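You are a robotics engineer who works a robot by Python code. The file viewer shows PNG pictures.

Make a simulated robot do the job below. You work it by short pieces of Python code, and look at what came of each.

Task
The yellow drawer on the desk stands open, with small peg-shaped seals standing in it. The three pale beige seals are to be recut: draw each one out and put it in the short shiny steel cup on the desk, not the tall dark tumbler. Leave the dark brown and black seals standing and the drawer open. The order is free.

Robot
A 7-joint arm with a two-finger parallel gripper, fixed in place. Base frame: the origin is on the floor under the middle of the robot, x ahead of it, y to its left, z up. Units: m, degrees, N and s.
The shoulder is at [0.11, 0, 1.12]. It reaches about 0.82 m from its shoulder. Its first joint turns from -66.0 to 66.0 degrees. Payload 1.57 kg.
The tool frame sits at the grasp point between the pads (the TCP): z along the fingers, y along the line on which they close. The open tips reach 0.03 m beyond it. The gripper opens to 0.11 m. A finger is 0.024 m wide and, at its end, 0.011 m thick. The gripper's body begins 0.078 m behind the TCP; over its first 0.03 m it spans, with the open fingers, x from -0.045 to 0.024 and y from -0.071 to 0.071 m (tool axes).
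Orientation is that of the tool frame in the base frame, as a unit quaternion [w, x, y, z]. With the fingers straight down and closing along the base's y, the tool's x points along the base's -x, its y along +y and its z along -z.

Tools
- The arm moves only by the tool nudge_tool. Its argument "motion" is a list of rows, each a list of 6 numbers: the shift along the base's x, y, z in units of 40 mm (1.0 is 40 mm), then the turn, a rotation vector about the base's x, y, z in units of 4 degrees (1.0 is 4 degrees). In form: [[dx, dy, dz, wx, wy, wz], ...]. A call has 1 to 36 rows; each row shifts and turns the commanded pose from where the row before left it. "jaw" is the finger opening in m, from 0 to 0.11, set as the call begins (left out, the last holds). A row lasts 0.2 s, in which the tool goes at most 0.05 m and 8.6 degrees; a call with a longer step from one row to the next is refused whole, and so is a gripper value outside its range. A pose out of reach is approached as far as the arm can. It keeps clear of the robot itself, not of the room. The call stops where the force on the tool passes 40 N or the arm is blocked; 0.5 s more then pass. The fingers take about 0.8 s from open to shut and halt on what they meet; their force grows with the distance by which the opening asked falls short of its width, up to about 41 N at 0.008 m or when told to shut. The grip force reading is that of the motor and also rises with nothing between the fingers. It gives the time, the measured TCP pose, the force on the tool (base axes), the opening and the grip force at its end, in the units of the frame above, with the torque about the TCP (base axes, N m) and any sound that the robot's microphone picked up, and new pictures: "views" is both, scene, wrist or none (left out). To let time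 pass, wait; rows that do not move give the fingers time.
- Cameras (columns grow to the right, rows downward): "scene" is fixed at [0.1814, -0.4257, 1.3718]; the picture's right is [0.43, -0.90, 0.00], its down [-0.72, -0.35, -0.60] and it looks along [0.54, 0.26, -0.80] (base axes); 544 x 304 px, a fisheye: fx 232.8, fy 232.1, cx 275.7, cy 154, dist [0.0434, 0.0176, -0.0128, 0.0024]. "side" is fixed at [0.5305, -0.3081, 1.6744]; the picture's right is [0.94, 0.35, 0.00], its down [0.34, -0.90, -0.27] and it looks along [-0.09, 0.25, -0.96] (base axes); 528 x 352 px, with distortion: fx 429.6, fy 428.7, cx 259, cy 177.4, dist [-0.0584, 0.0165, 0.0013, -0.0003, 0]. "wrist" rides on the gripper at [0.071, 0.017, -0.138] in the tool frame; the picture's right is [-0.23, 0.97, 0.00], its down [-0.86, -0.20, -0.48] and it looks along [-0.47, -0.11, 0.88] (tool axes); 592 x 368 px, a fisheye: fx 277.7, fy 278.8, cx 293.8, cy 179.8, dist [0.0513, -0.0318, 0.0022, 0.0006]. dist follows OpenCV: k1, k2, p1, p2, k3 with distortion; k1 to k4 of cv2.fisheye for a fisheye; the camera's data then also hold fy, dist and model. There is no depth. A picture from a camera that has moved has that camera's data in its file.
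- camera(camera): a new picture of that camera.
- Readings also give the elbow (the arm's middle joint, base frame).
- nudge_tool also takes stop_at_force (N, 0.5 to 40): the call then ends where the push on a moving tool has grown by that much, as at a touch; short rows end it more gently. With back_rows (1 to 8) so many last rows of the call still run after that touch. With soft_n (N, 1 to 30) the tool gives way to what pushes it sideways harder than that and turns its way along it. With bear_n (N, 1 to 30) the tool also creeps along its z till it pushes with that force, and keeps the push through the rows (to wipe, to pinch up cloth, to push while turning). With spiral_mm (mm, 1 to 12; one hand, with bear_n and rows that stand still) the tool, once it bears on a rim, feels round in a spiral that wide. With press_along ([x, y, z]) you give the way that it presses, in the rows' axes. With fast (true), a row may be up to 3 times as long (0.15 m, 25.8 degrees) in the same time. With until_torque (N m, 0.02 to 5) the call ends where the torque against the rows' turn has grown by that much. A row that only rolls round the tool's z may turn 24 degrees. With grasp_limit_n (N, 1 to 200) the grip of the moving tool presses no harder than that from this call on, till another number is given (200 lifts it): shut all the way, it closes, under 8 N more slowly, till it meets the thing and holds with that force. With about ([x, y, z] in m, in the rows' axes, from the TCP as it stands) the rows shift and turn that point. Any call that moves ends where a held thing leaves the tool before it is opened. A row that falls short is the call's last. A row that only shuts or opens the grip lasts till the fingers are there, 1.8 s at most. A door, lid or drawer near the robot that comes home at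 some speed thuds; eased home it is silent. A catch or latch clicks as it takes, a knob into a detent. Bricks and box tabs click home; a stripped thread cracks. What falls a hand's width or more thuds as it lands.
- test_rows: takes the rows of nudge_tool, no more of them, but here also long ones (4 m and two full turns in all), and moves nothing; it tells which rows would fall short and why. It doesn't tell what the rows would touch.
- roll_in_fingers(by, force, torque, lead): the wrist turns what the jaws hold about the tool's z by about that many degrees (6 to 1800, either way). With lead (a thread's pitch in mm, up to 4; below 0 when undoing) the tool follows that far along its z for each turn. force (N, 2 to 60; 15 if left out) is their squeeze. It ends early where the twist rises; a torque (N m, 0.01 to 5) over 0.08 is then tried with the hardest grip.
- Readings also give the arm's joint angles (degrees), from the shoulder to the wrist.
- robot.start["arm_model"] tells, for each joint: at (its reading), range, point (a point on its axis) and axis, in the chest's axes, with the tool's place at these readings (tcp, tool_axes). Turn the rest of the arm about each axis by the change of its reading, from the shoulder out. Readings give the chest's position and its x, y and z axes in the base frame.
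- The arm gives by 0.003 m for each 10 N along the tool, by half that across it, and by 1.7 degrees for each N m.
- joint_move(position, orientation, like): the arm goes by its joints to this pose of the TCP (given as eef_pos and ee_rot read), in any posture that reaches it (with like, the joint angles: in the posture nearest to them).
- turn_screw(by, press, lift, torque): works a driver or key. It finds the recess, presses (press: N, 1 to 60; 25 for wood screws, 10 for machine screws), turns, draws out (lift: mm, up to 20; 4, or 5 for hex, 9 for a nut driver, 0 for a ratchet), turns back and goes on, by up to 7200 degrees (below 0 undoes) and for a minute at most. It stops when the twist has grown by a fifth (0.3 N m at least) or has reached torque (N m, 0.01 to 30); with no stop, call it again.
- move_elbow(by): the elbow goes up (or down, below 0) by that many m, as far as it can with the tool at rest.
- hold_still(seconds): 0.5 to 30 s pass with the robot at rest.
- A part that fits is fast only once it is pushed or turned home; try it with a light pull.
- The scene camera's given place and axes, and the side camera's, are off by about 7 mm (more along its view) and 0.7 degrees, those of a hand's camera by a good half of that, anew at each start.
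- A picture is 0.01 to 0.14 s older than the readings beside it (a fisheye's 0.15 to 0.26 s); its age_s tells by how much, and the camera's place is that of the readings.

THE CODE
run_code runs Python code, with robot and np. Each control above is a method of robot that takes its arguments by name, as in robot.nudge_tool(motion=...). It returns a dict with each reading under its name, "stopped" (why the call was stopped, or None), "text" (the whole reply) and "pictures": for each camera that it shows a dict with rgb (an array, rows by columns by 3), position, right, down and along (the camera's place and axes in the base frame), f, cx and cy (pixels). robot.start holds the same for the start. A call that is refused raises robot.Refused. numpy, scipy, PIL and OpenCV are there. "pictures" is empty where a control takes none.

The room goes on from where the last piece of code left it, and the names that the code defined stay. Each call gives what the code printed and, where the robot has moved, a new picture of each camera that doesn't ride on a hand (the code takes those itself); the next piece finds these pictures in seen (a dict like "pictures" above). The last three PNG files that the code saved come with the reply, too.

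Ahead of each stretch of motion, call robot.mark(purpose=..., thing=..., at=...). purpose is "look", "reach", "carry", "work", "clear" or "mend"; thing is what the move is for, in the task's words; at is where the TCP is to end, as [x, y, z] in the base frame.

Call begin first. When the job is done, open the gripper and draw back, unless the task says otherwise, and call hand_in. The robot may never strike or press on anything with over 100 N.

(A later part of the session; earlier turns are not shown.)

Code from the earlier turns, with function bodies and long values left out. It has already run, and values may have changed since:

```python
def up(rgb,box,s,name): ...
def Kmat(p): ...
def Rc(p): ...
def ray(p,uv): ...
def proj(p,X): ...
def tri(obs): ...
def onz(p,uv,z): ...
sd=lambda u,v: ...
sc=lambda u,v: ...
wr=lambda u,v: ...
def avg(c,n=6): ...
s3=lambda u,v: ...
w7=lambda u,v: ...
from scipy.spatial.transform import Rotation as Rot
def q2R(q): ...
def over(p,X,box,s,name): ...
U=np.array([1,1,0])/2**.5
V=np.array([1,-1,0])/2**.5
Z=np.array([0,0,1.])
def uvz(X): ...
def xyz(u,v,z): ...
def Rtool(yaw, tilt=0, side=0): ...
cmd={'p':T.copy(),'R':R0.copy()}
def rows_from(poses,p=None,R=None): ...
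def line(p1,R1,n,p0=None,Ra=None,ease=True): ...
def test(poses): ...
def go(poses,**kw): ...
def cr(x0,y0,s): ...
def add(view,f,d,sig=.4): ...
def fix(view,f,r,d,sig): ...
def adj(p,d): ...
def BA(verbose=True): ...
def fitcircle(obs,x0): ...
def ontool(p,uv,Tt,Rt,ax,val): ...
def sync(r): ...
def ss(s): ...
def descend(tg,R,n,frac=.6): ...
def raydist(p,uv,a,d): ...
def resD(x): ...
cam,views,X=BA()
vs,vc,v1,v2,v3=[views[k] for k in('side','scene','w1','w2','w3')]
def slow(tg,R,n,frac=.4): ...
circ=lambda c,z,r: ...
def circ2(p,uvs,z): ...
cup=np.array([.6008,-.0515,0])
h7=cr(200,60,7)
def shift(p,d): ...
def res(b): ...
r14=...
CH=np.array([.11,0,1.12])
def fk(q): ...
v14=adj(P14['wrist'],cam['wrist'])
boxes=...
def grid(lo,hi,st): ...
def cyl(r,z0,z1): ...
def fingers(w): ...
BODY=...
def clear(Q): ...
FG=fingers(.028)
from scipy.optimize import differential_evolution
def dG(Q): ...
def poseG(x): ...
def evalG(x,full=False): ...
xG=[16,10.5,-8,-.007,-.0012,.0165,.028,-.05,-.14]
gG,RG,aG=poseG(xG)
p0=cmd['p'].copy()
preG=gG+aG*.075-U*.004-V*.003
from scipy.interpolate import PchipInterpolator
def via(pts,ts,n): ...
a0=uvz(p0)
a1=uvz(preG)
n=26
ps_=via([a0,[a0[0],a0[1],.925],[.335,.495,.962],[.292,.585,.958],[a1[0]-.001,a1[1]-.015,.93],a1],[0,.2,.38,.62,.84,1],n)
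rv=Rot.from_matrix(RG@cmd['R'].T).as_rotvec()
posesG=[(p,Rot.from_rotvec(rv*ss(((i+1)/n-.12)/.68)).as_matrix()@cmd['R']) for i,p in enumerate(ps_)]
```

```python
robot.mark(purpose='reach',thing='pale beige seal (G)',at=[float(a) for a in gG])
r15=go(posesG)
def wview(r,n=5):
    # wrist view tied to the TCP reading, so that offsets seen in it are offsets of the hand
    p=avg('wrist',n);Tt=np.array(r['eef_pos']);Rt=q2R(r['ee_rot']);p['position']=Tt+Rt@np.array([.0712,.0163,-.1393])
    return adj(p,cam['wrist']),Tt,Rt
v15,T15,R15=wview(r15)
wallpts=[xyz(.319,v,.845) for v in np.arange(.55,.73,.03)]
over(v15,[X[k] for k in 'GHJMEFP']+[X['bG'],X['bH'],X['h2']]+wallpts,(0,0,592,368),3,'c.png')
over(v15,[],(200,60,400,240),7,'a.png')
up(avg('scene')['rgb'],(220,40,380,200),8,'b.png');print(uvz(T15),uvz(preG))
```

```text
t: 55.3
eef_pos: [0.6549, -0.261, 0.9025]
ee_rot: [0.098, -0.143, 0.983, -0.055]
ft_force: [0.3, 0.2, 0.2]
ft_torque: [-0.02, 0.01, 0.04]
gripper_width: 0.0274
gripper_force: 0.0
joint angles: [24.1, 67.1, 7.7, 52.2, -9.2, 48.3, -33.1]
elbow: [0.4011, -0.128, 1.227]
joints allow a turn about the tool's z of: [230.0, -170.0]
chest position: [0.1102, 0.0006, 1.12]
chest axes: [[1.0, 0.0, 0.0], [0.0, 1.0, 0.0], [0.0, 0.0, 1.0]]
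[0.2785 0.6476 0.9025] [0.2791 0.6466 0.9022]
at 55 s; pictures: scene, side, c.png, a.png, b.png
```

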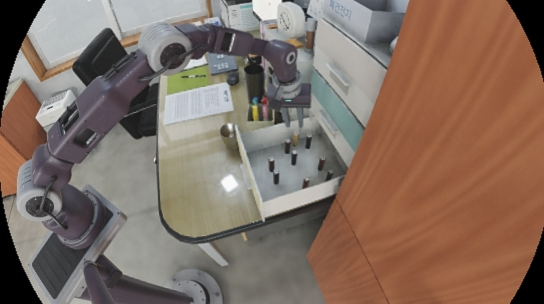

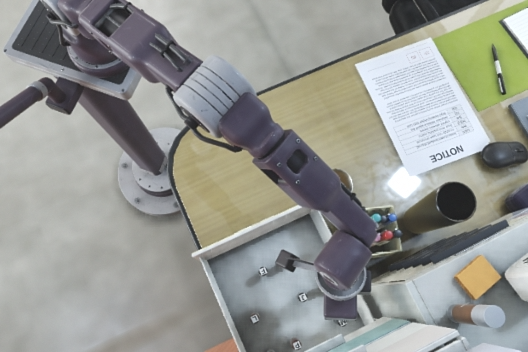

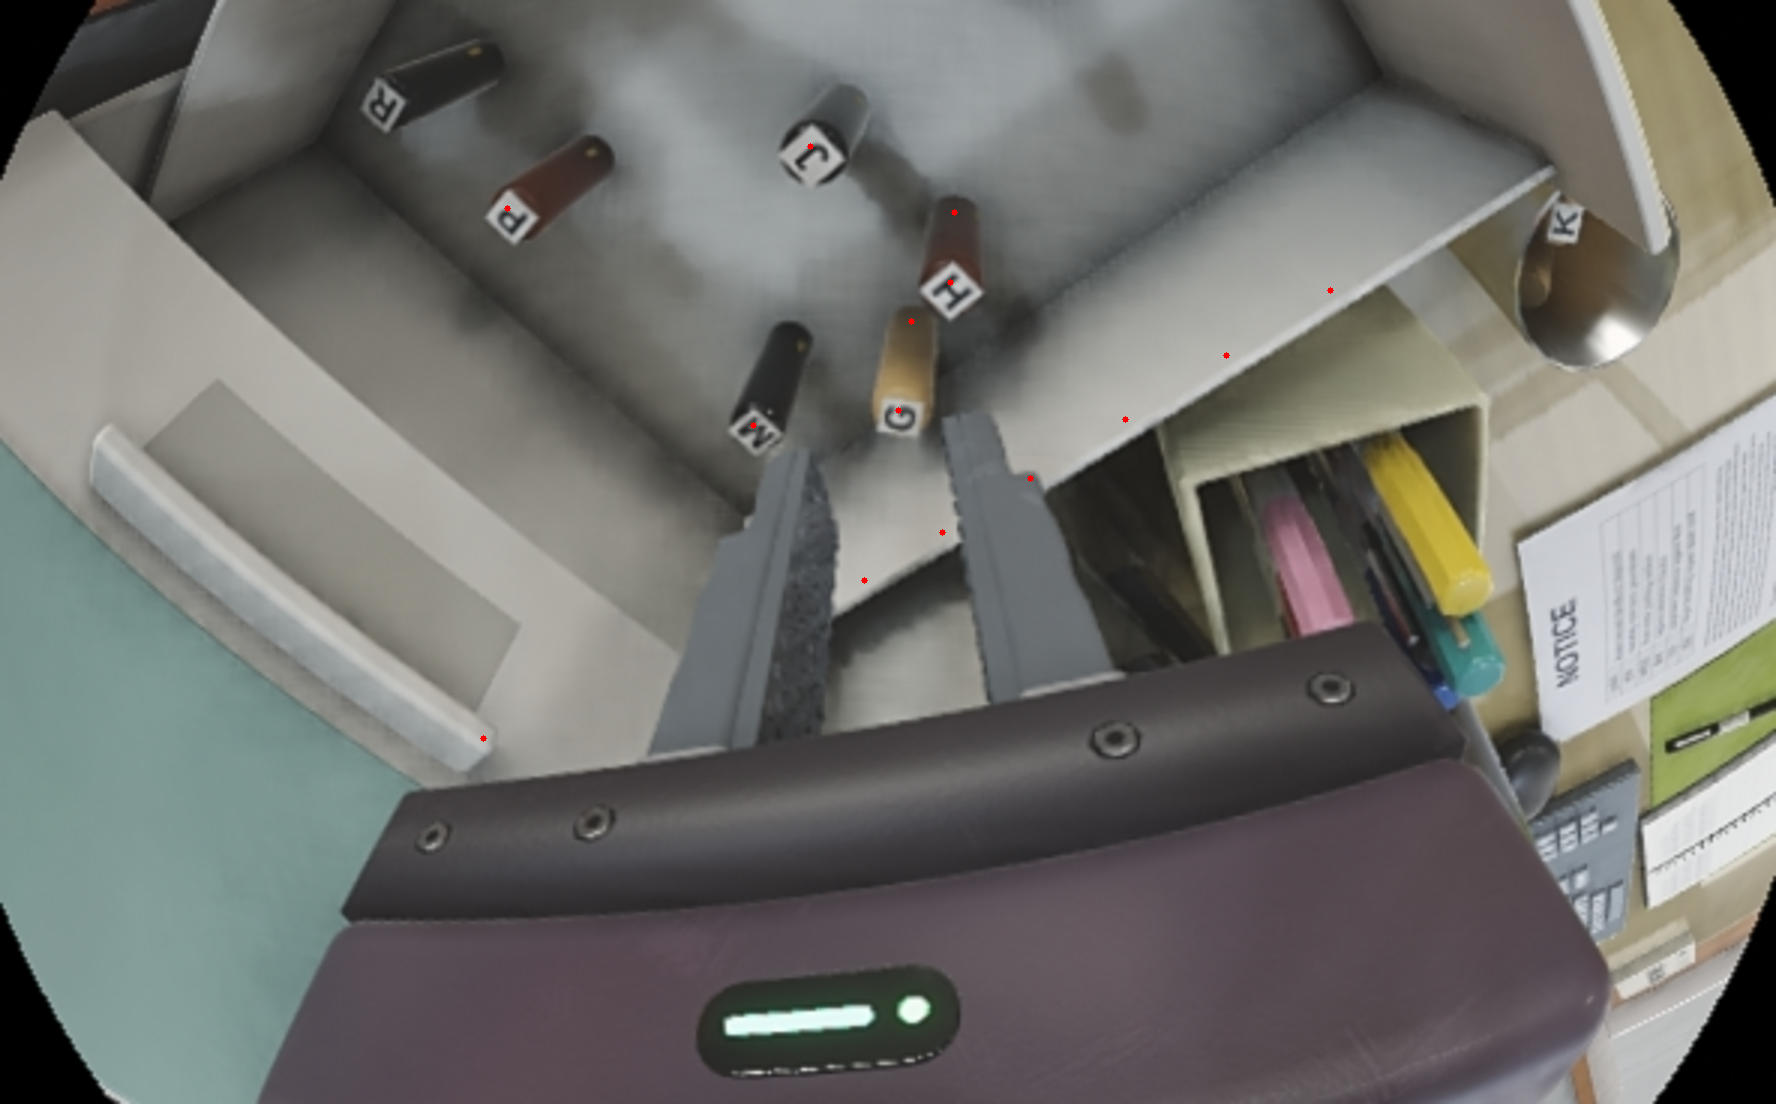

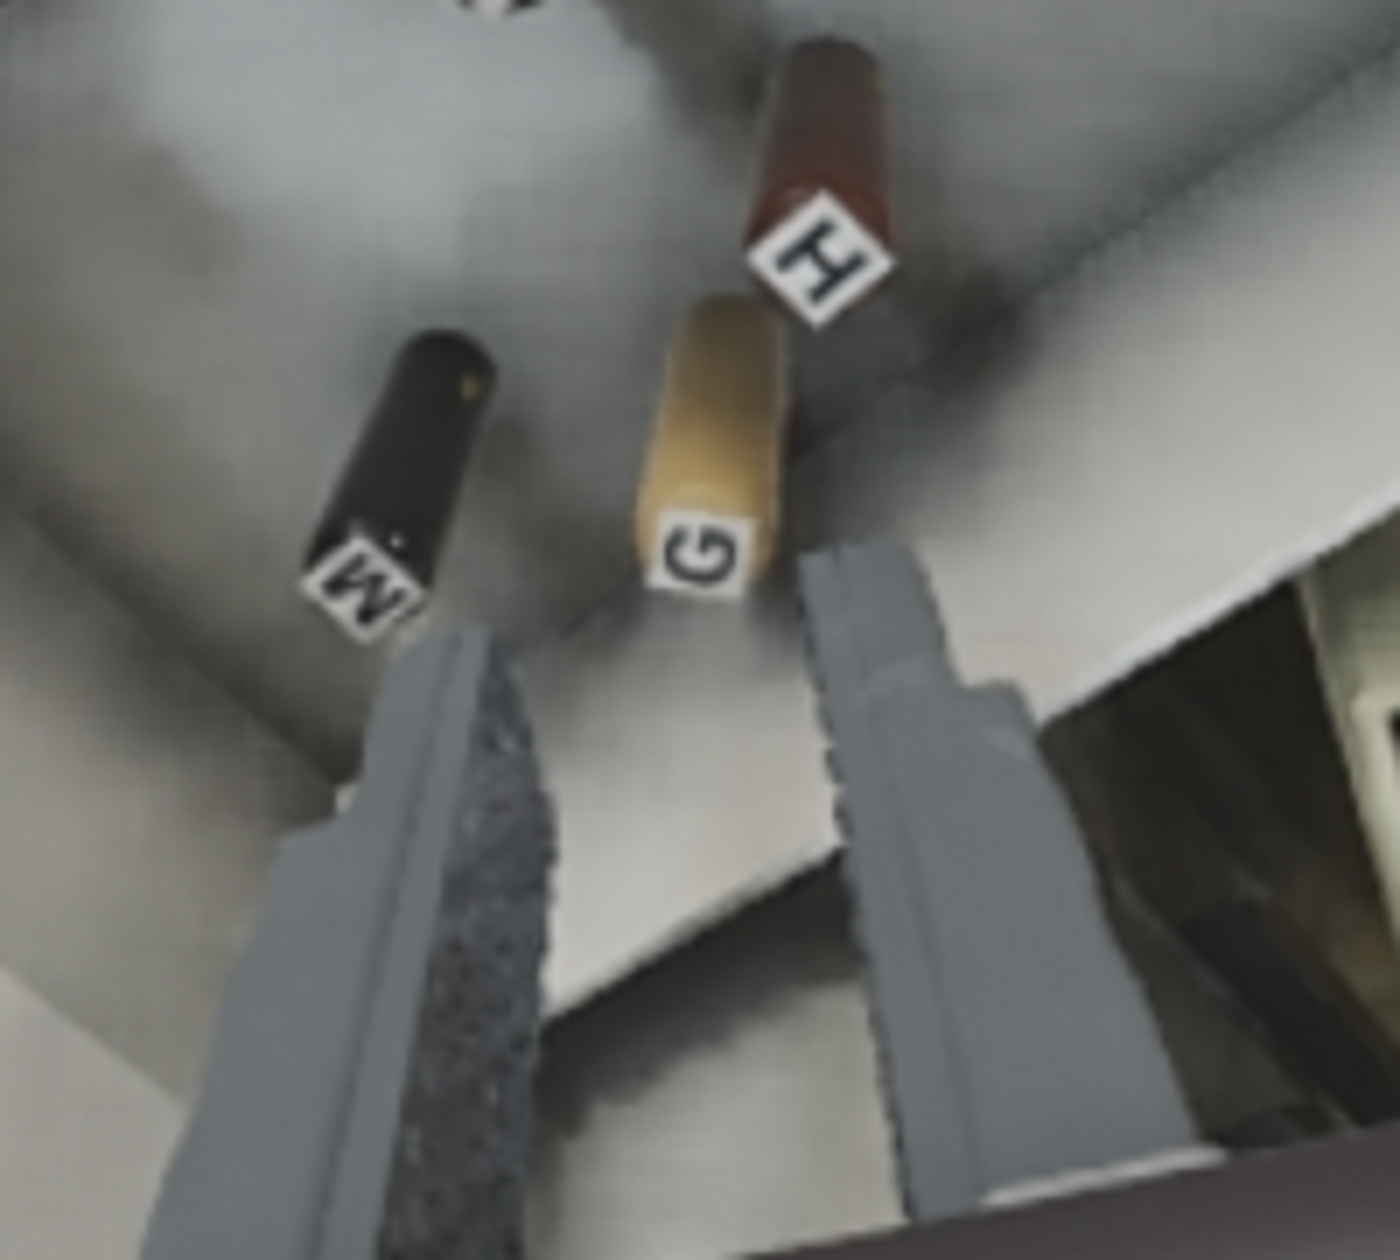

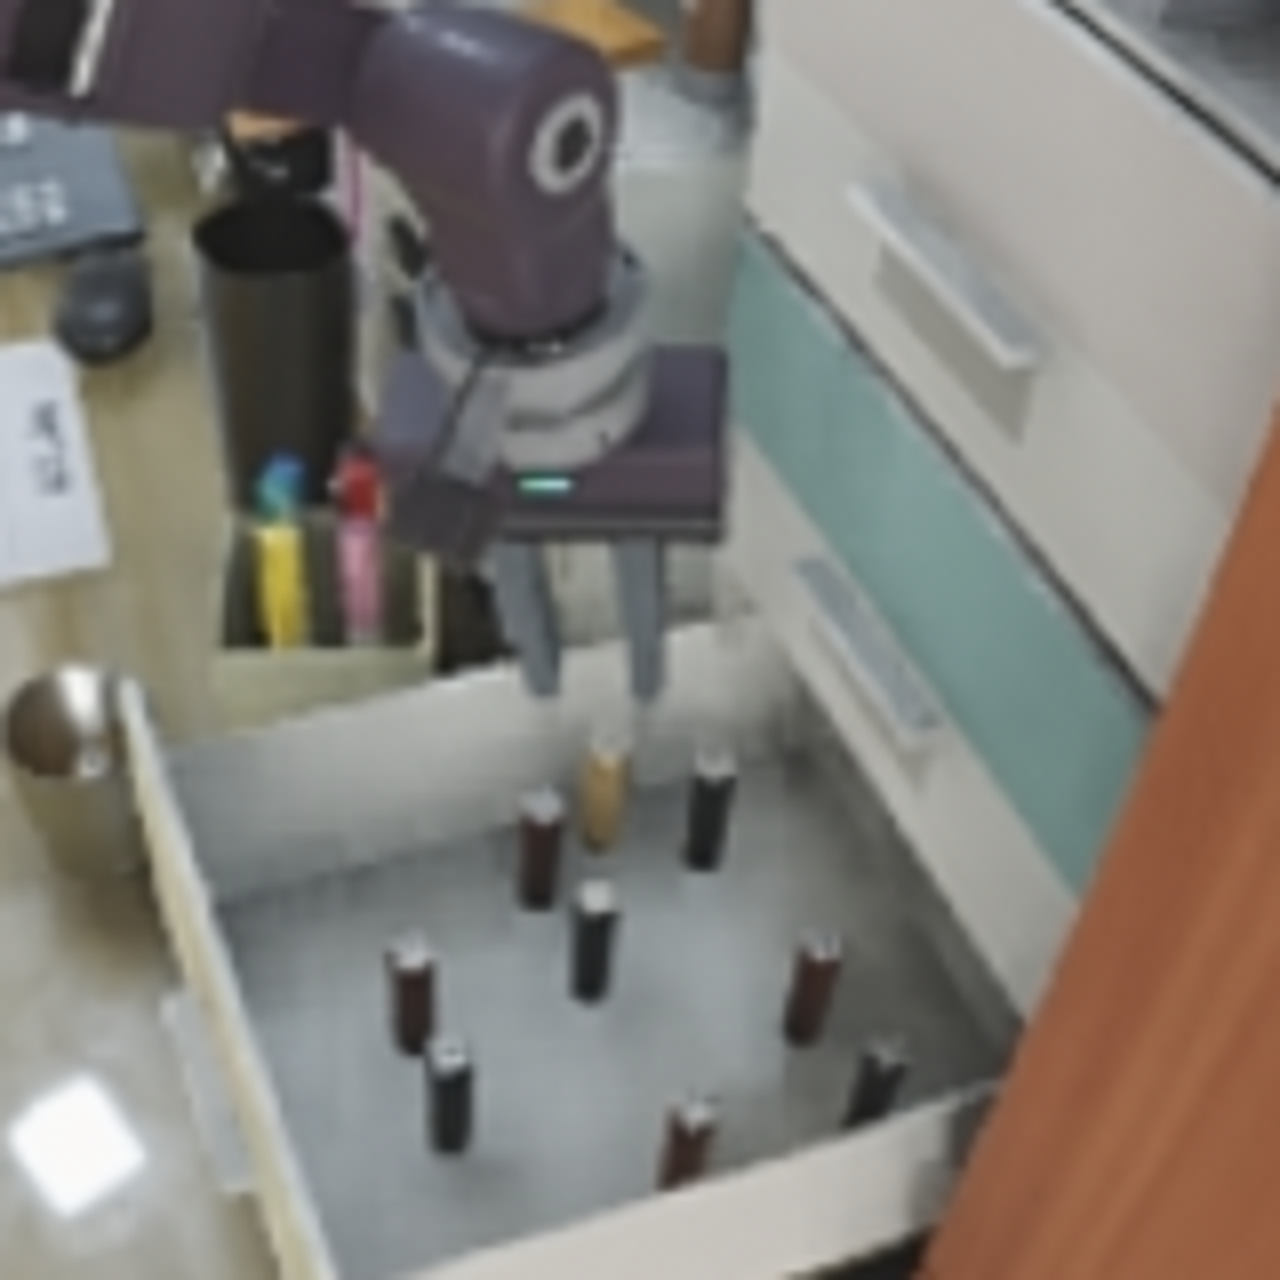

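```python
ob={'G':h7(701,554),'H':h7(820,260),'M':h7(364,588),'J':s3(812,155),'P':s3(512,218),'R':s3(383,106)}
for k,uv in ob.items():print(k,uvz(onz(v15,uv,.8155)-X[k]))
print('wall floor',[uvz(onz(v15,s3(*p),.755)) for p in[(1383,75),(1050,302),(842,450)]])
off=np.mean([onz(v15,ob[k],.8155)-X[k] for k in 'GHM'],0)
sync(r15);mid=gG+off+aG*.026-U*.001
r16=go(slow(mid,RG,11,.9),stop_at_force=2.5)
v16,T16,R16=wview(r16)
over(v16,[X[k]+off for k in 'GHJMP'],(200,40,400,240),7,'a.png')
over(v16,[],(0,0,592,368),2,'c.png');print(uvz(T16),uvz(mid))
```

```text
G [0.0022 0.0012 0.    ]
H [0.0022 0.0015 0.    ]
M [0.0022 0.0009 0.    ]
J [0.0021 0.0013 0.    ]
P [0.0028 0.0014 0.    ]
R [0.0029 0.0012 0.    ]
wall floor [array([0.3173, 0.4859, 0.755 ]), array([0.3183, 0.6246, 0.755 ]), array([0.3179, 0.7245, 0.755 ])]
t: 57.9
eef_pos: [0.6685, -0.2626, 0.8524]
ee_rot: [0.098, -0.143, 0.983, -0.055]
ft_force: [0.4, -0.4, 0.3]
ft_torque: [0.01, -0.02, 0.0]
gripper_width: 0.0274
gripper_force: 0.0
joint angles: [23.5, 75.9, 8.8, 43.3, -10.9, 48.4, -32.6]
elbow: [0.419, -0.1293, 1.1746]
joints allow a turn about the tool's z of: [220.0, -160.0]
chest position: [0.1102, 0.0006, 1.12]
chest axes: [[1.0, 0.0, 0.0], [0.0, 1.0, 0.0], [0.0, 0.0, 1.0]]
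[0.287  0.6584 0.8524] [0.2867 0.6576 0.8532]
at 58 s; pictures: scene, side, a.png, c.png
```

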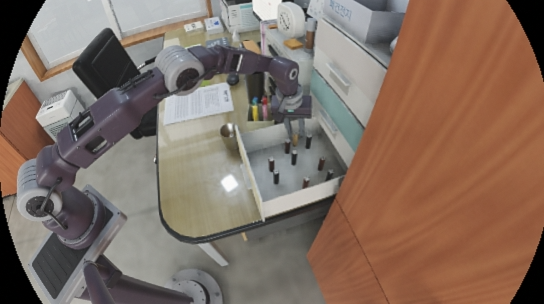

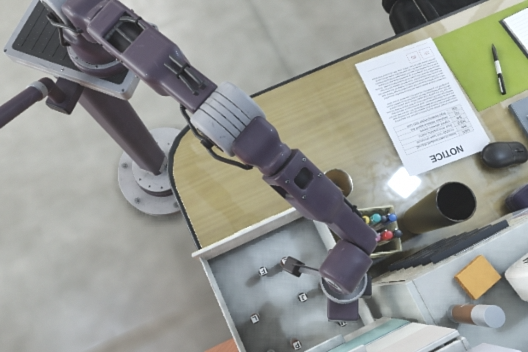

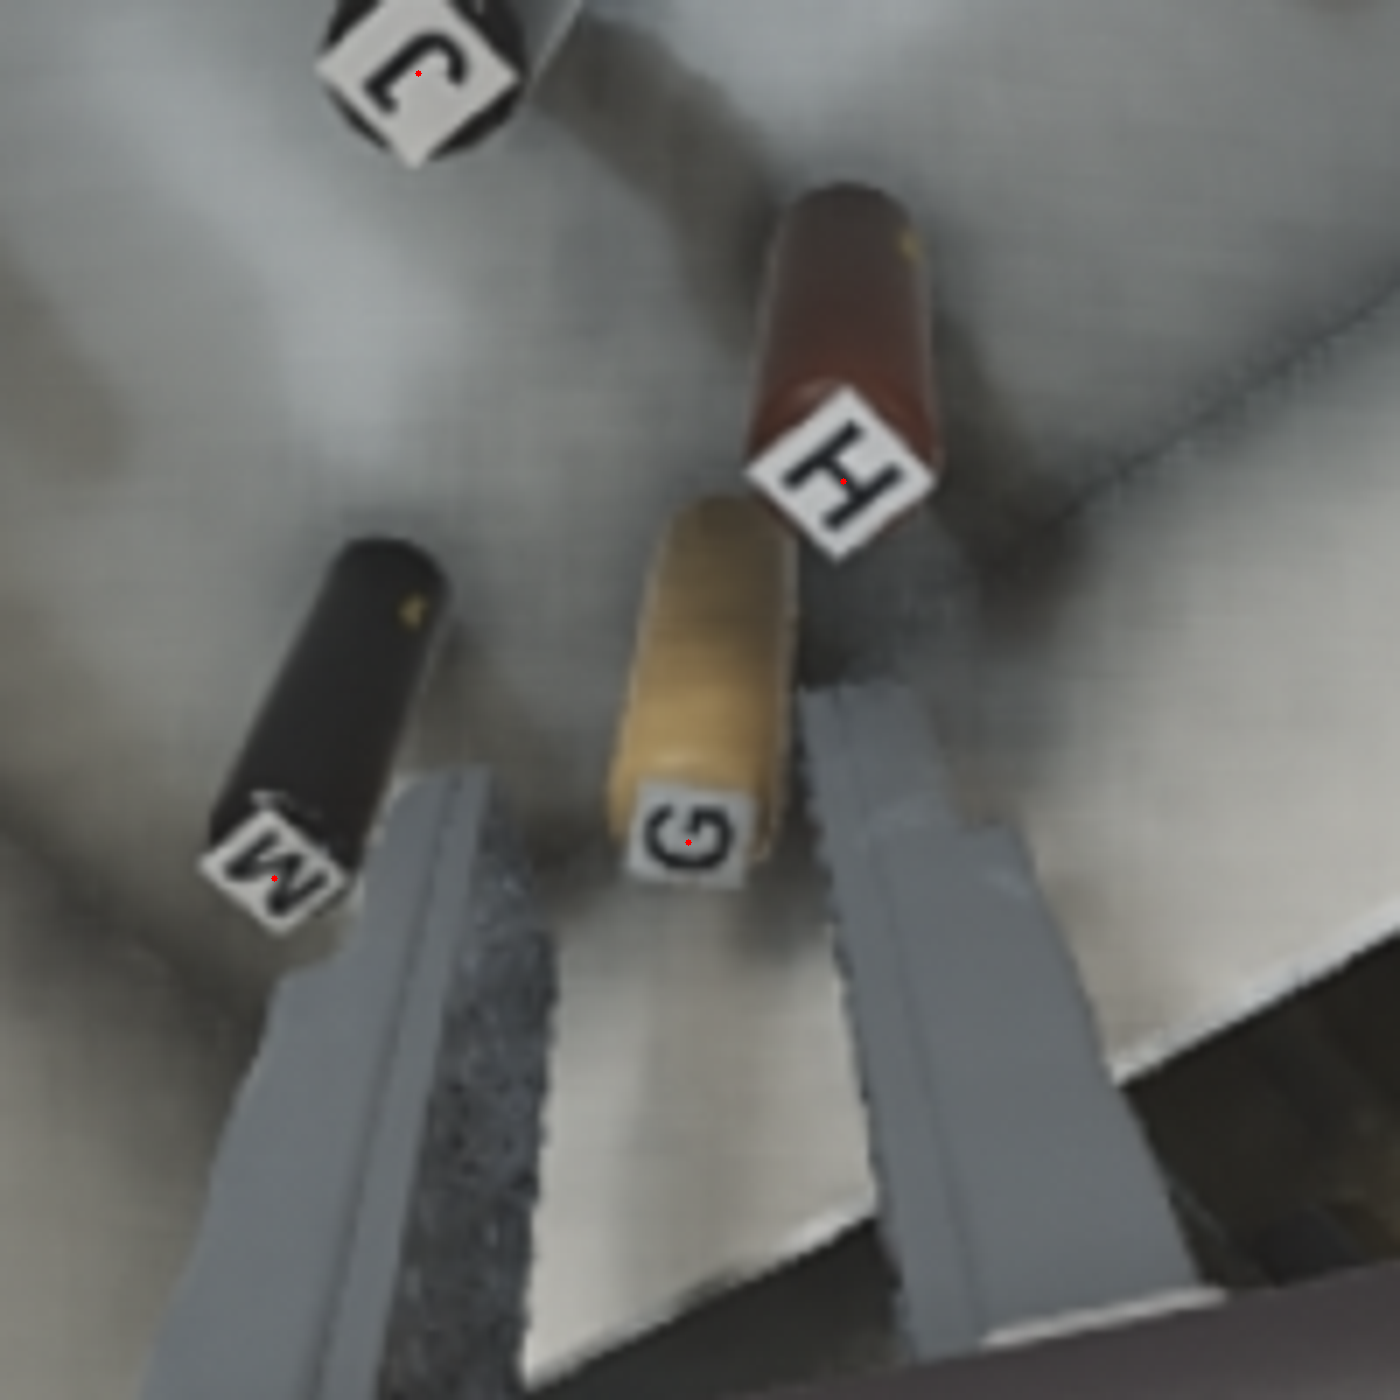

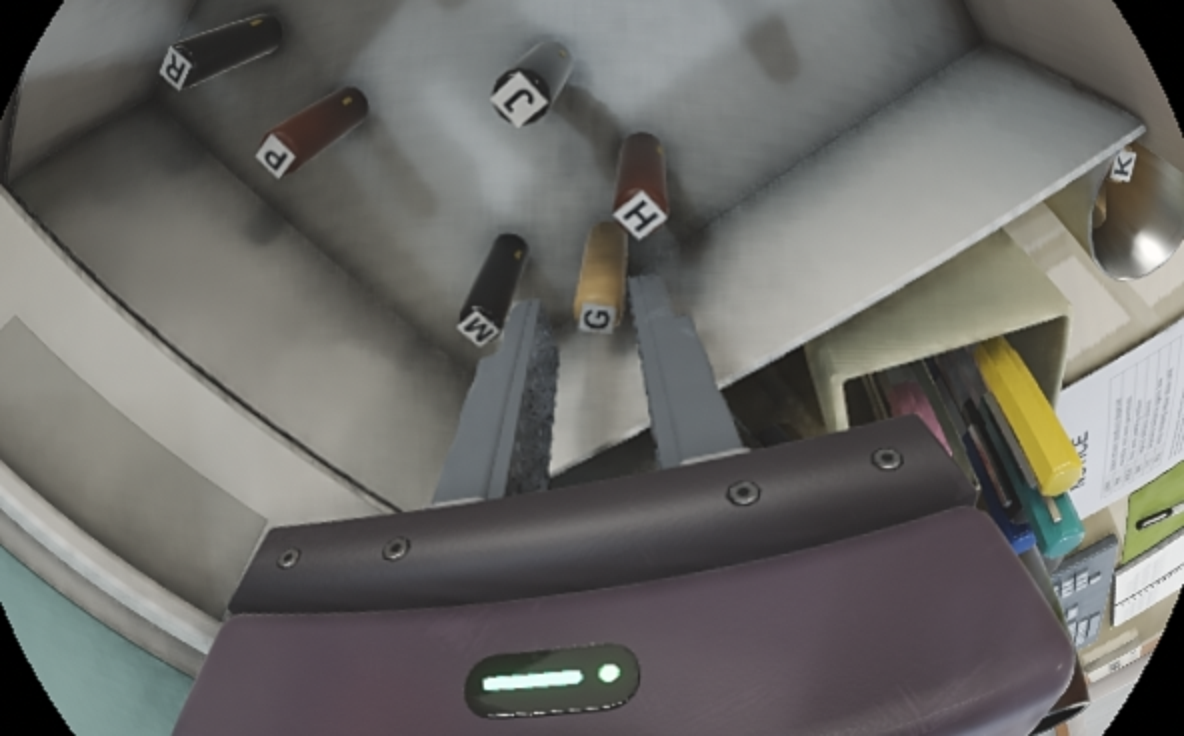

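```python
k7=cr(200,40,7)
off=np.mean([onz(v16,k7(*uv),.8155)-X[k] for k,uv in dict(G=(690,835),H=(842,475),M=(274,871)).items()],0);print(uvz(off))
sync(r16);tg=gG+off-Z*.0015
r17=go(line(tg,RG,8,ease=False),stop_at_force=2.5)
v17,T17,R17=wview(r17)
over(v17,[X[k]+off for k in 'GHJMP'],(200,40,400,240),7,'a.png');print(uvz(T17),uvz(tg))
```

```text
[0.0017 0.0006 0.    ]
t: 60.0
eef_pos: [0.6698, -0.2624, 0.8261]
ee_rot: [0.098, -0.143, 0.983, -0.055]
ft_force: [-0.6, -0.5, 1.1]
ft_torque: [0.0, 0.02, 0.03]
gripper_width: 0.0274
gripper_force: 0.1
joint angles: [23.4, 80.0, 9.3, 39.8, -11.7, 47.8, -32.5]
elbow: [0.4203, -0.1299, 1.1507]
joints allow a turn about the tool's z of: [220.0, -160.0]
chest position: [0.1102, 0.0006, 1.12]
chest axes: [[1.0, 0.0, 0.0], [0.0, 1.0, 0.0], [0.0, 0.0, 1.0]]
[0.2881 0.6592 0.8261] [0.2885 0.6607 0.8257]
at 60 s; pictures: scene, side, a.png
```

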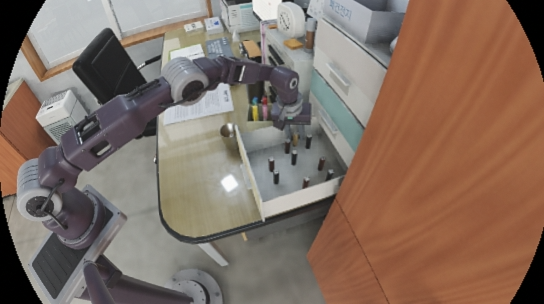

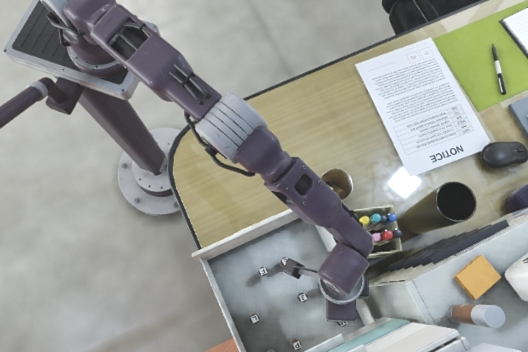

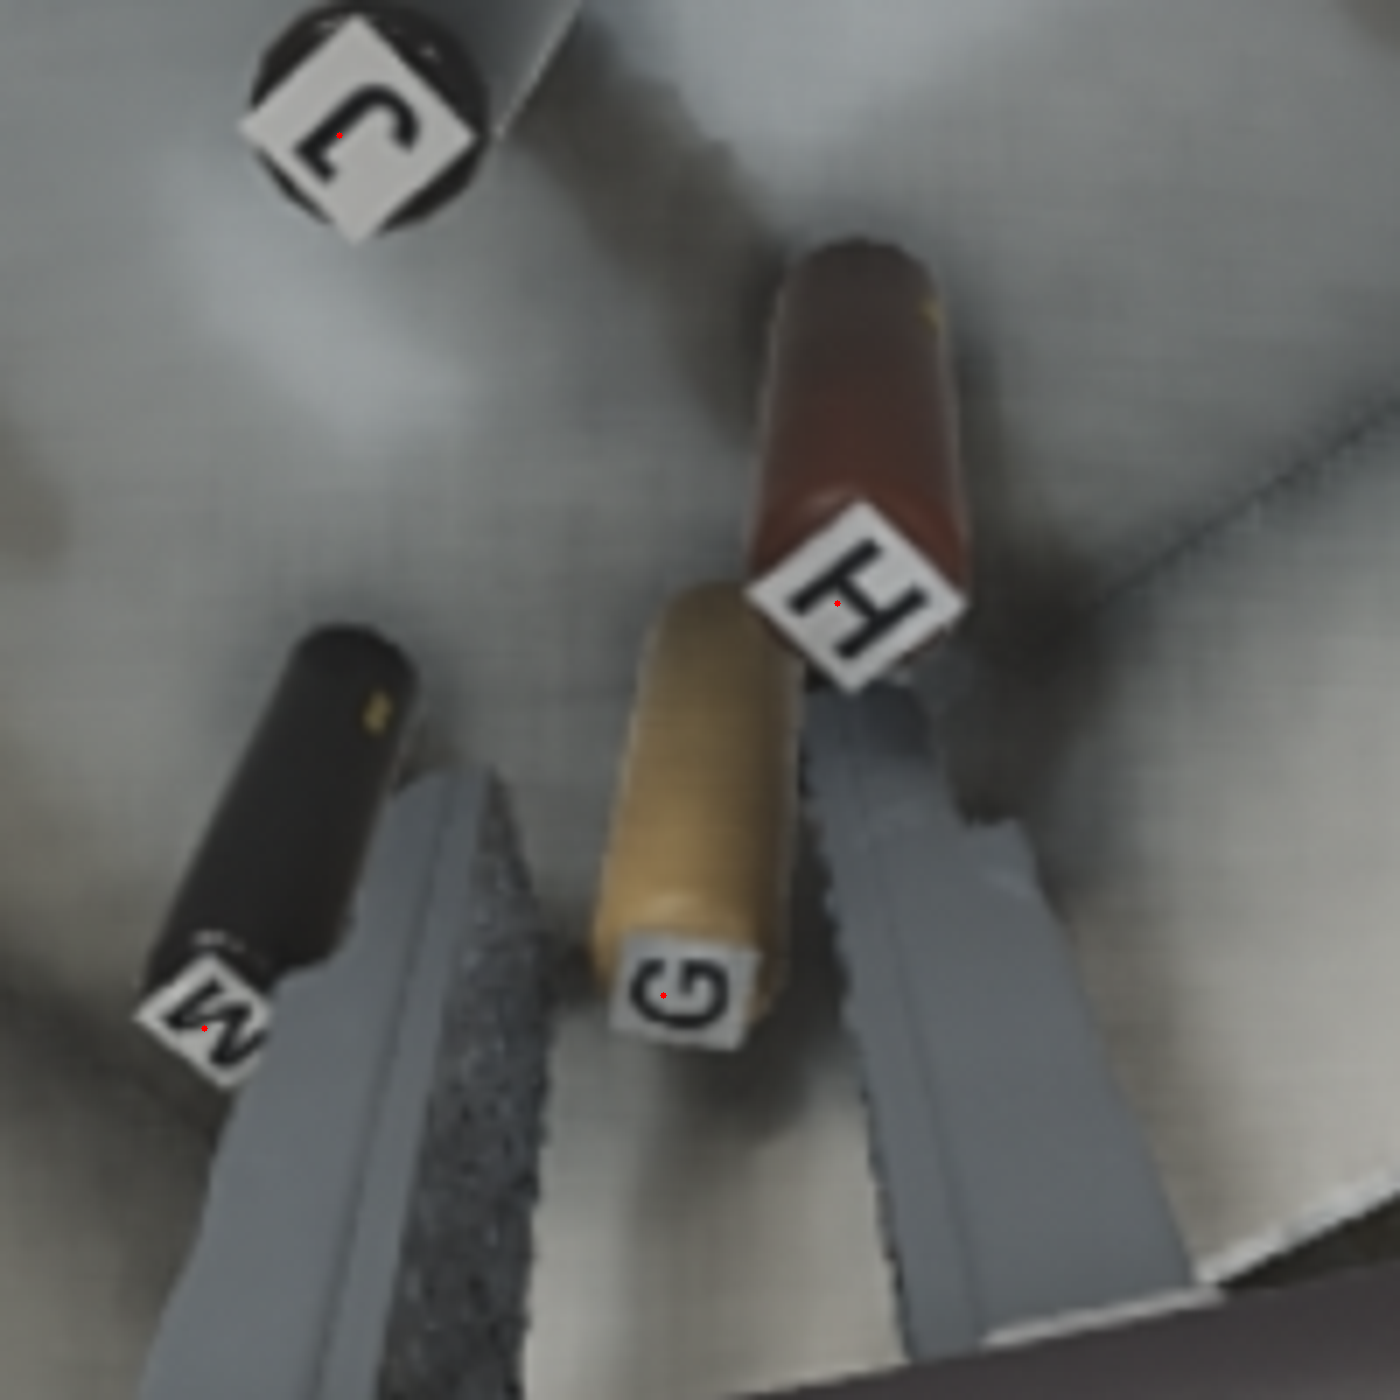

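```python
print(R17.T@(onz(v17,k7(685,990),.8155)-T17))
r18=robot.nudge_tool(motion=[[0]*6],jaw=0,grasp_limit_n=15);print(r18['text'])
v18,T18,R18=wview(r18,3)
over(v18,[],(200,40,400,240),7,'a.png')
```

```text
[-0.0081 -0.0004  0.0124]
t: 62.2
eef_pos: [0.6697, -0.262, 0.8264]
ee_rot: [0.102, -0.144, 0.983, -0.057]
ft_force: [0.7, 1.2, 2.5]
mean force: [-0.07, 0.15, 1.19]
ft_torque: [0.07, -0.12, 0.01]
gripper_width: 0.0167
gripper_force: 12.0
joint angles: [23.4, 79.4, 8.8, 41.5, -11.4, 46.3, -32.4]
elbow: [0.4195, -0.1299, 1.1574]
joints allow a turn about the tool's z of: [220.0, -160.0]
chest position: [0.1101, 0.0006, 1.12]
chest axes: [[1.0, 0.0, 0.0001], [0.0, 1.0, 0.0], [-0.0001, 0.0, 1.0]]
at 62 s; pictures: scene, side, a.png
```

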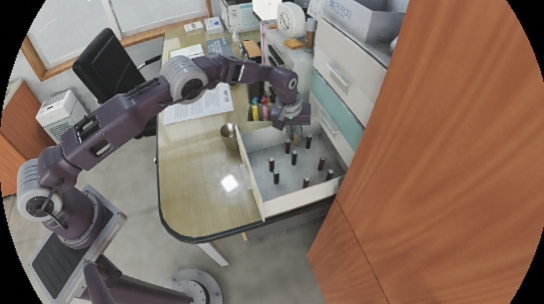

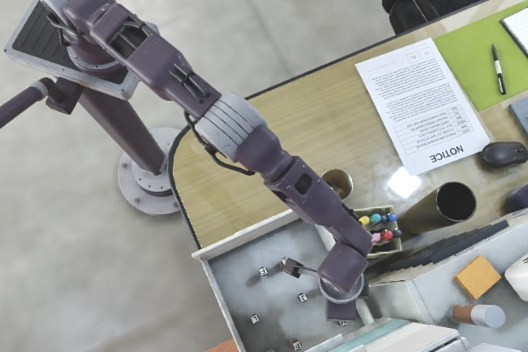

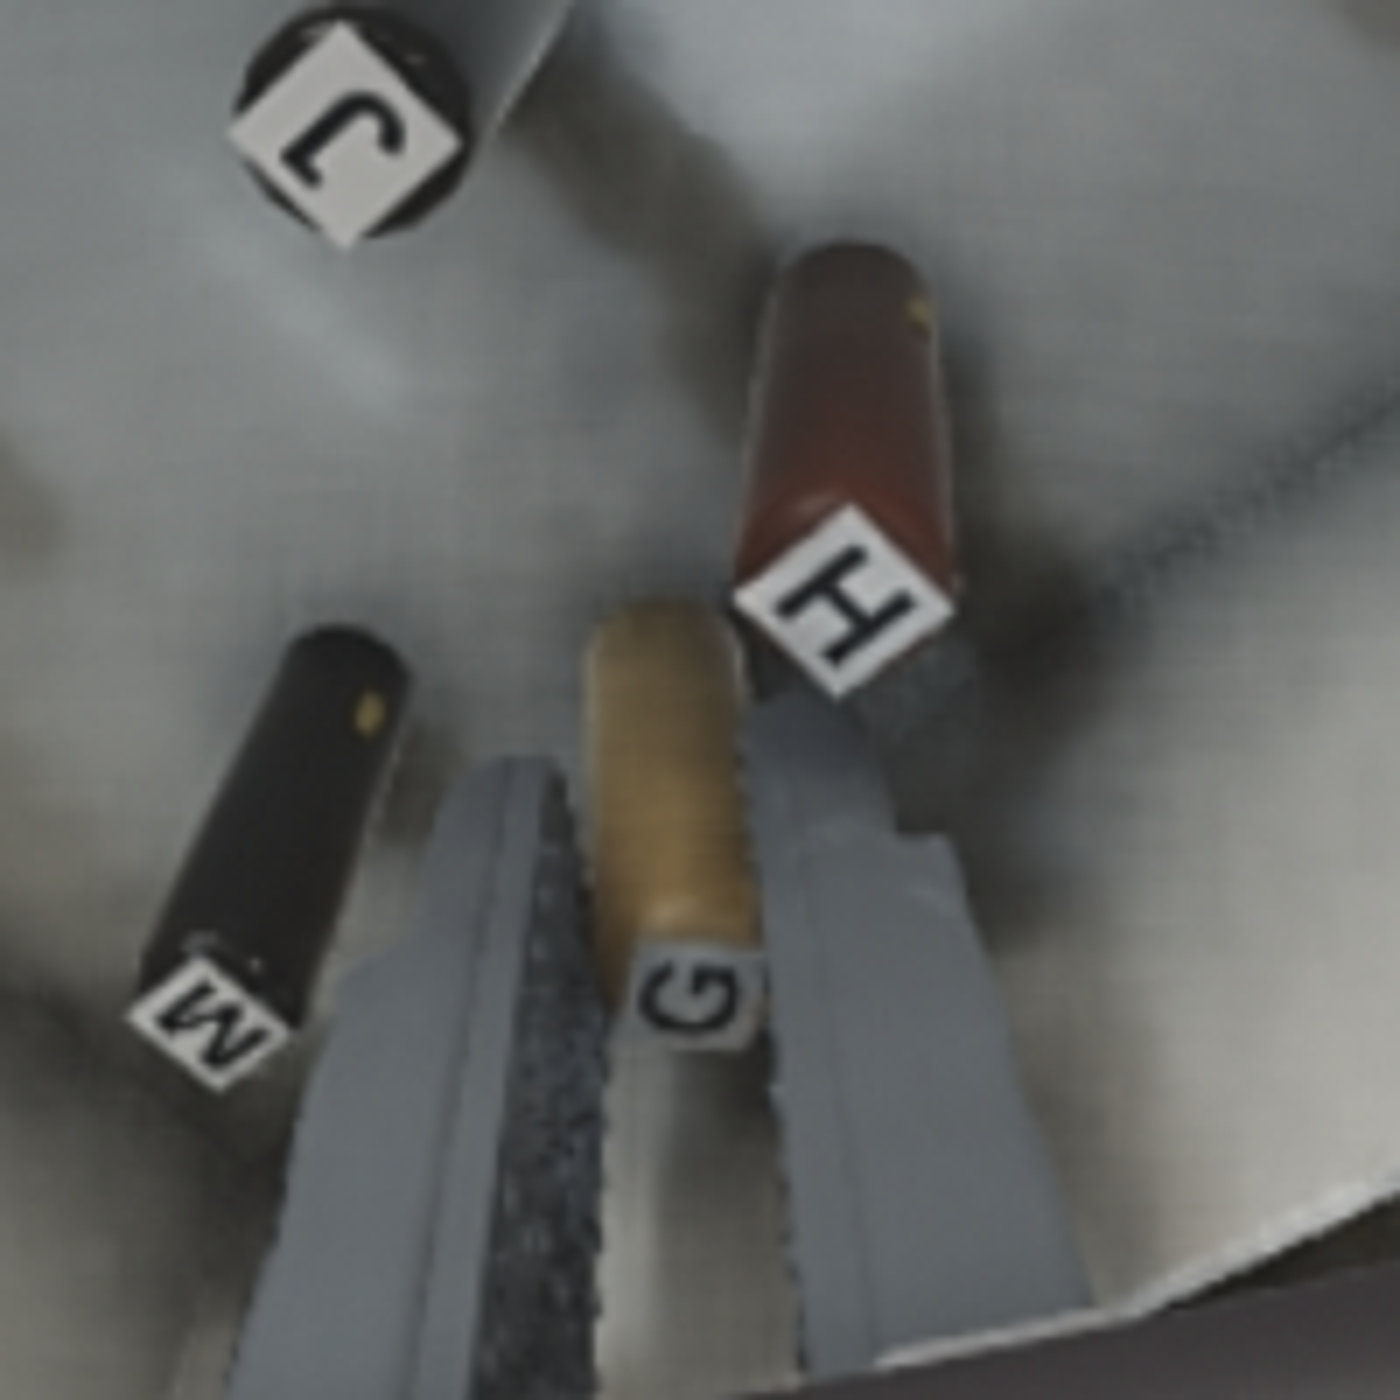

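```python
c14=circ2(v14,[s3(*p) for p in [(940,291),(782,425),(1096,435),(930,582),(830,335),(1045,330),(1070,512),(850,553)]],.811);cup2=np.r_[c14[:2],0];print(c14,uvz(cup2-cup))
sTop=np.array([-.0085,0,.0135]);sBot=ontool(v18,k7(665,668),T18,R18,2,.0725);print(sBot)
SEAL=np.array([sTop+(sBot-sTop)*s+[.009*np.cos(t),.009*np.sin(t),0] for s in np.linspace(0,1,13) for t in np.linspace(0,6.28,12)])
tl=np.degrees(np.arctan2(sBot[0]-sTop[0],sBot[2]-sTop[2]));RP=Rtool(5,tl);print(tl)
place=cup2+xyz(.0175,-.001,.774)-RP@np.array([sBot[0],0,sBot[2]]);print(place)
cmd['R']=RG;cmd['p']=T17.copy();a0=uvz(T17);a1=uvz(place)+[0,0,.054];n=34
ps_=via([a0,a0+[-.001,-.003,.04],a0+[-.003,-.008,.085],[.29,.615,.965],[.32,.525,.99],[.385,.468,.98],[a1[0],a1[1],.94],a1],[0,.17,.3,.45,.62,.78,.88,1],n)
rv=Rot.from_matrix(RP@RG.T).as_rotvec()
poses=[(p,Rot.from_rotvec(rv*ss(((i+1)/n-.42)/.45)).as_matrix()@RG) for i,p in enumerate(ps_)]
mins=[]
for p,R in poses:
    c=clear(p+np.vstack([fingers(.017),BODY,SEAL])@R.T);k=min(c,key=c.get);mins.append(c[k]);print(uvz(p),k,round(c[k],3),round(min(c['H'],c['M']),3))
t=test(poses);print(t)
if min(mins)>.006 and t.startswith('every'):
    robot.mark(purpose='carry',thing='pale beige seal (G) to the short steel cup',at=[float(a) for a in place])
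    r19=go(poses);v19,T19,R19=wview(r19)
    over(v19,circ(cup2,.811,.035),(190,40,390,230),7,'a.png')
```

```text
[ 0.5986 -0.0558  0.0353] [-0.0046  0.0015  0.    ]
[ 0.0015 -0.0006  0.0725]
9.573746639681609
[ 0.5997 -0.0436  0.8457]
[0.288  0.659  0.8281] wall 0.005 0.008
[0.2879 0.6587 0.8334] wall 0.005 0.009
[0.2877 0.6581 0.841 ] wall 0.006 0.01
[0.2875 0.6575 0.85  ] wall 0.006 0.011
[0.2873 0.6567 0.8593] wall 0.006 0.014
[0.287 0.656 0.868] wall 0.006 0.021
[0.2865 0.6552 0.8773] wall 0.007 0.024
[0.2859 0.6543 0.8876] wall 0.014 0.024
[0.2854 0.6531 0.8983] wall 0.016 0.027
[0.2851 0.6515 0.909 ] wall 0.017 0.031
[0.2852 0.6487 0.9199] wall 0.017 0.038
[0.2858 0.6434 0.9318] wall 0.022 0.046
[0.2868 0.636  0.9436] cab2 0.028 0.056
[0.288  0.6274 0.9544] cab2 0.031 0.067
[0.2895 0.6179 0.963 ] cab2 0.036 0.075
[0.2915 0.6071 0.9694] cab2 0.043 0.082
[0.2951 0.5924 0.9755] cab2 0.053 0.091
[0.2999 0.5754 0.981 ] pens 0.053 0.101
[0.3057 0.5576 0.9856] pens 0.049 0.113
[0.3123 0.5406 0.9887] pens 0.045 0.125
[0.3194 0.526  0.99  ] pens 0.039 0.136
[0.3291 0.5134 0.9897] pens 0.033 0.147
[0.3427 0.501  0.9886] pens 0.028 0.16
[0.3579 0.4895 0.9869] pens 0.031 0.174
[0.3718 0.4793 0.9846] pens 0.038 0.187
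[0.382  0.4712 0.9817] pens 0.045 0.197
[0.3868 0.4654 0.9773] pens 0.049 0.202
[0.3901 0.4602 0.9662] pens 0.053 0.203
[0.3924 0.4563 0.9519] pens 0.056 0.202
[0.3932 0.4549 0.9391] pens 0.052 0.2
[0.3932 0.4549 0.9267] front 0.049 0.197
[0.3932 0.4549 0.9139] front 0.047 0.195
[0.3932 0.4549 0.9038] front 0.046 0.193
[0.3932 0.4549 0.8997] front 0.045 0.191
every row is in reach
at 62 s; pictures: scene, side
```

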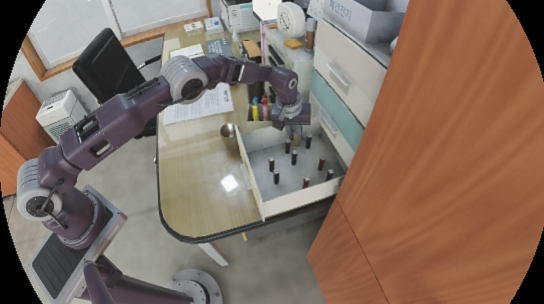

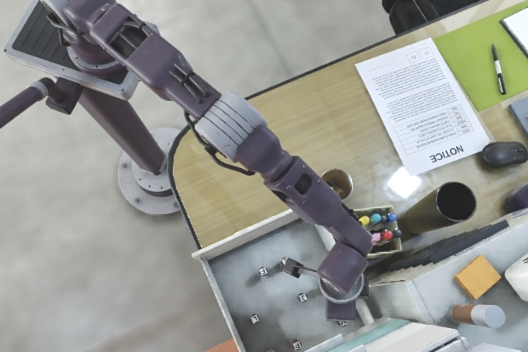

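```python
robot.mark(purpose='carry',thing='pale beige seal (G) to the short steel cup',at=[float(a) for a in place])
b0=a0+[-.002,-.0045,.06]
r19=go(line(xyz(*b0),RG,11,ease=False))
n=27
ps_=via([b0,a0+[-.003,-.010,.09],[.29,.615,.965],[.32,.525,.99],[.385,.468,.98],[a1[0],a1[1],.94],a1],[0,.13,.3,.52,.72,.85,1],n)
poses=[(p,Rot.from_rotvec(rv*ss(((i+1)/n-.27)/.57)).as_matrix()@RG) for i,p in enumerate(ps_)]
m=min(min(clear(p+np.vstack([fingers(.017),BODY,SEAL])@R.T).values()) for p,R in poses);print(m)
if m>.01 and not r19['stopped'] and r19['gripper_width']>.014:
    r19=go(poses);v19,T19,R19=wview(r19)
    over(v19,circ(cup2,.811,.035),(190,40,390,230),7,'a.png')
```

```text
t: 64.7
eef_pos: [0.6671, -0.2587, 0.8857]
ee_rot: [0.1, -0.144, 0.983, -0.057]
ft_force: [0.2, -0.6, 0.4]
ft_torque: [0.03, 0.01, 0.0]
gripper_width: 0.0167
gripper_force: 12.7
joint angles: [23.3, 71.0, 8.3, 46.9, -10.3, 49.3, -32.3]
elbow: [0.411, -0.1298, 1.2034]
joints allow a turn about the tool's z of: [220.0, -160.0]
chest position: [0.1102, 0.0006, 1.12]
chest axes: [[1.0, 0.0, 0.0], [0.0, 1.0, 0.0], [0.0, 0.0, 1.0]]
0.01473345399478837
t: 70.4
eef_pos: [0.6003, -0.0435, 0.9]
ee_rot: [0.082, -0.043, 0.996, 0.005]
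ft_force: [-0.6, -0.2, 0.6]
ft_torque: [0.02, 0.02, -0.03]
gripper_width: 0.0167
gripper_force: 12.1
joint angles: [0.1, 51.4, 0.1, 90.0, 1.7, 29.2, -6.3]
elbow: [0.3893, 0.0002, 1.3129]
joints allow a turn about the tool's z of: [220.0, -220.0]
chest position: [0.1102, 0.0006, 1.12]
chest axes: [[1.0, 0.0, 0.0], [0.0, 1.0, 0.0], [0.0, 0.0, 1.0]]
at 70 s; pictures: scene, side, a.png
```

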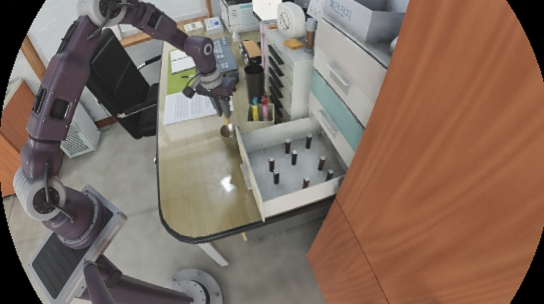

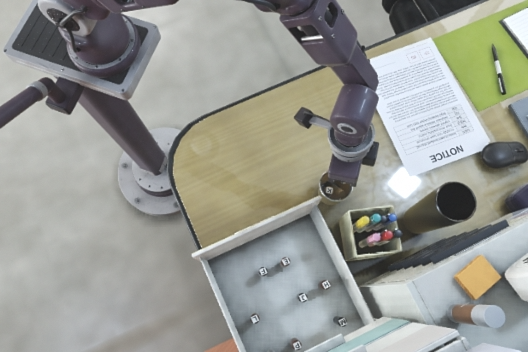

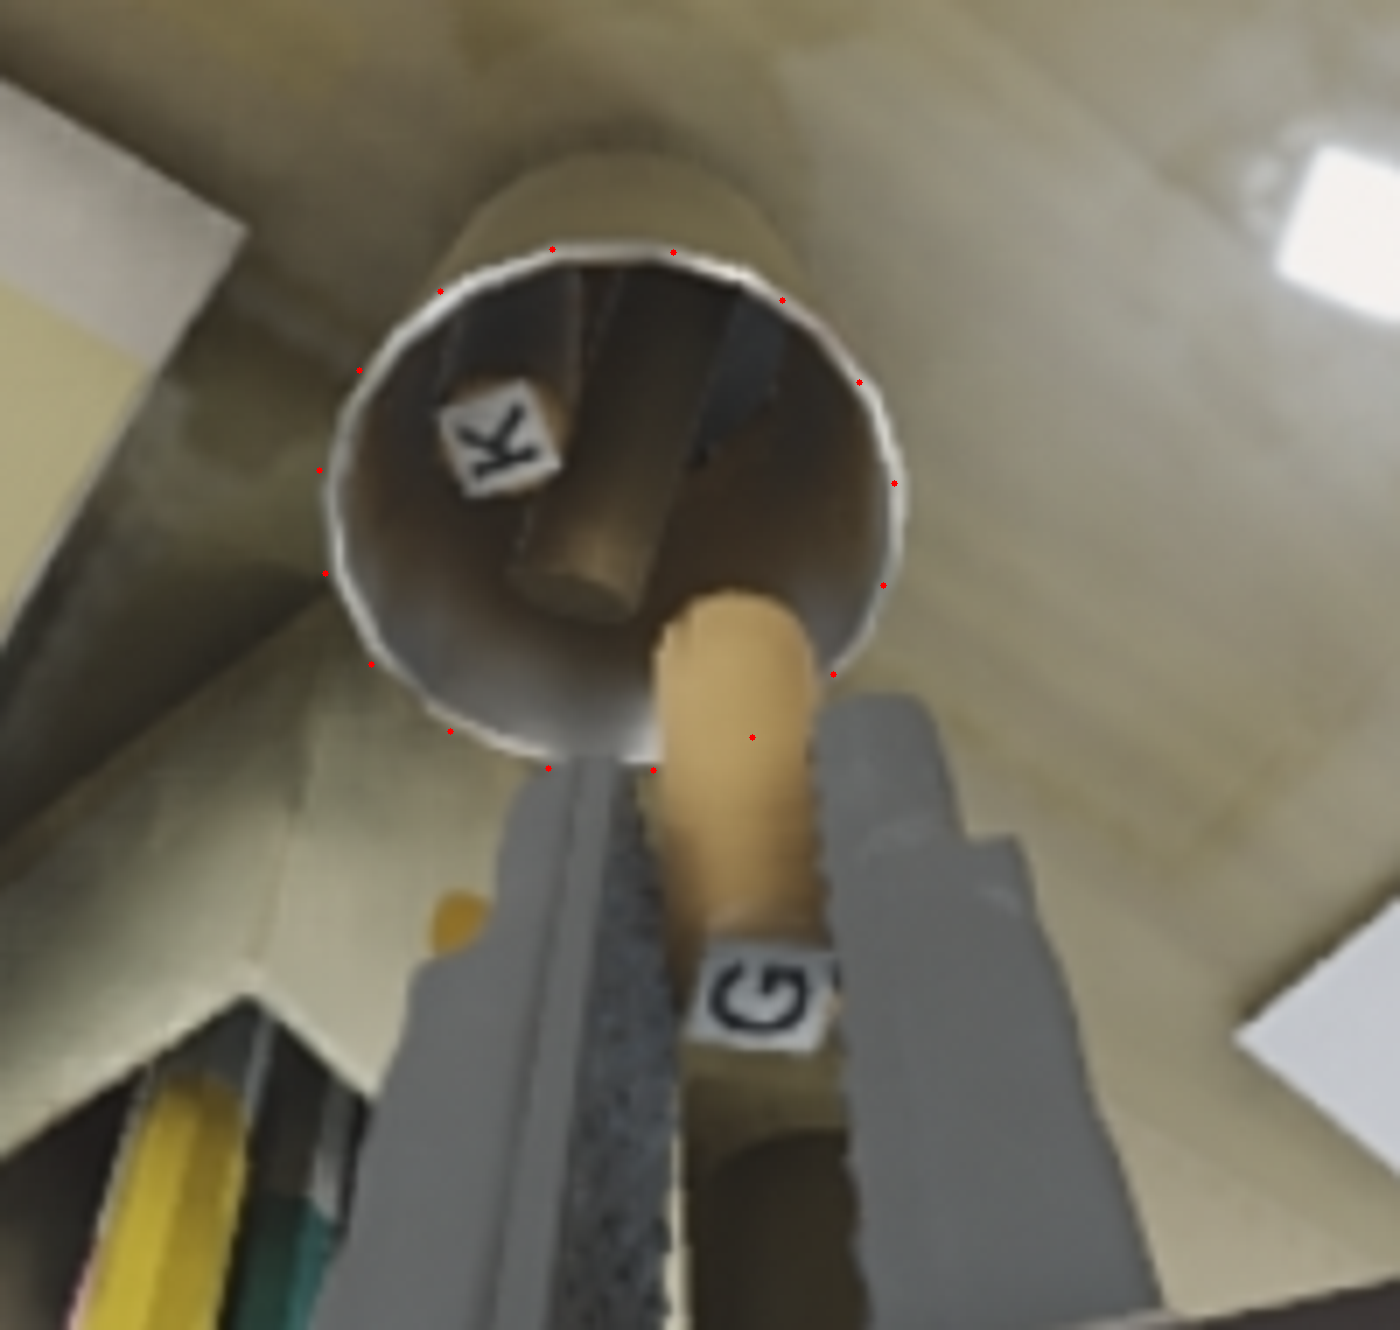

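```python
m7=cr(190,40,7)
c19=circ2(v19,[m7(*p) for p in [(610,242),(323,500),(909,510),(620,769),(400,325),(820,325),(430,712),(835,677)]],.811);cup3=np.r_[c19[:2],0];print(c19)
for z in(.785,.79,.795):print('D up',uvz(onz(v19,m7(573,594),z)-cup3))
for z in(.75,.755,.76):print('D low',uvz(onz(v19,m7(680,285),z)-cup3))
print('K',uvz(onz(v19,m7(500,438),.803)-cup3))
print('G bottom',uvz(T19+R19@sBot-cup3))
pp=avg('side');up(pp['rgb'],(305,160,365,215),16,'b.png')
im=(255*(v19['rgb']/255.)**.55).astype(np.uint8);up(im,(225,60,335,165),10,'a.png')
```

```text
[ 0.5984 -0.0547  0.035 ]
D up [0.0081 0.0217 0.785 ]
D up [0.0068 0.0196 0.79  ]
D up [0.0055 0.0175 0.795 ]
D low [ 0.0011 -0.0139  0.75  ]
D low [ 0.0001 -0.0151  0.755 ]
D low [-0.0009 -0.0163  0.76  ]
K [-0.0159  0.0016  0.803 ]
G bottom [0.017  0.0004 0.8282]
at 70 s; pictures: b.png, a.png
```

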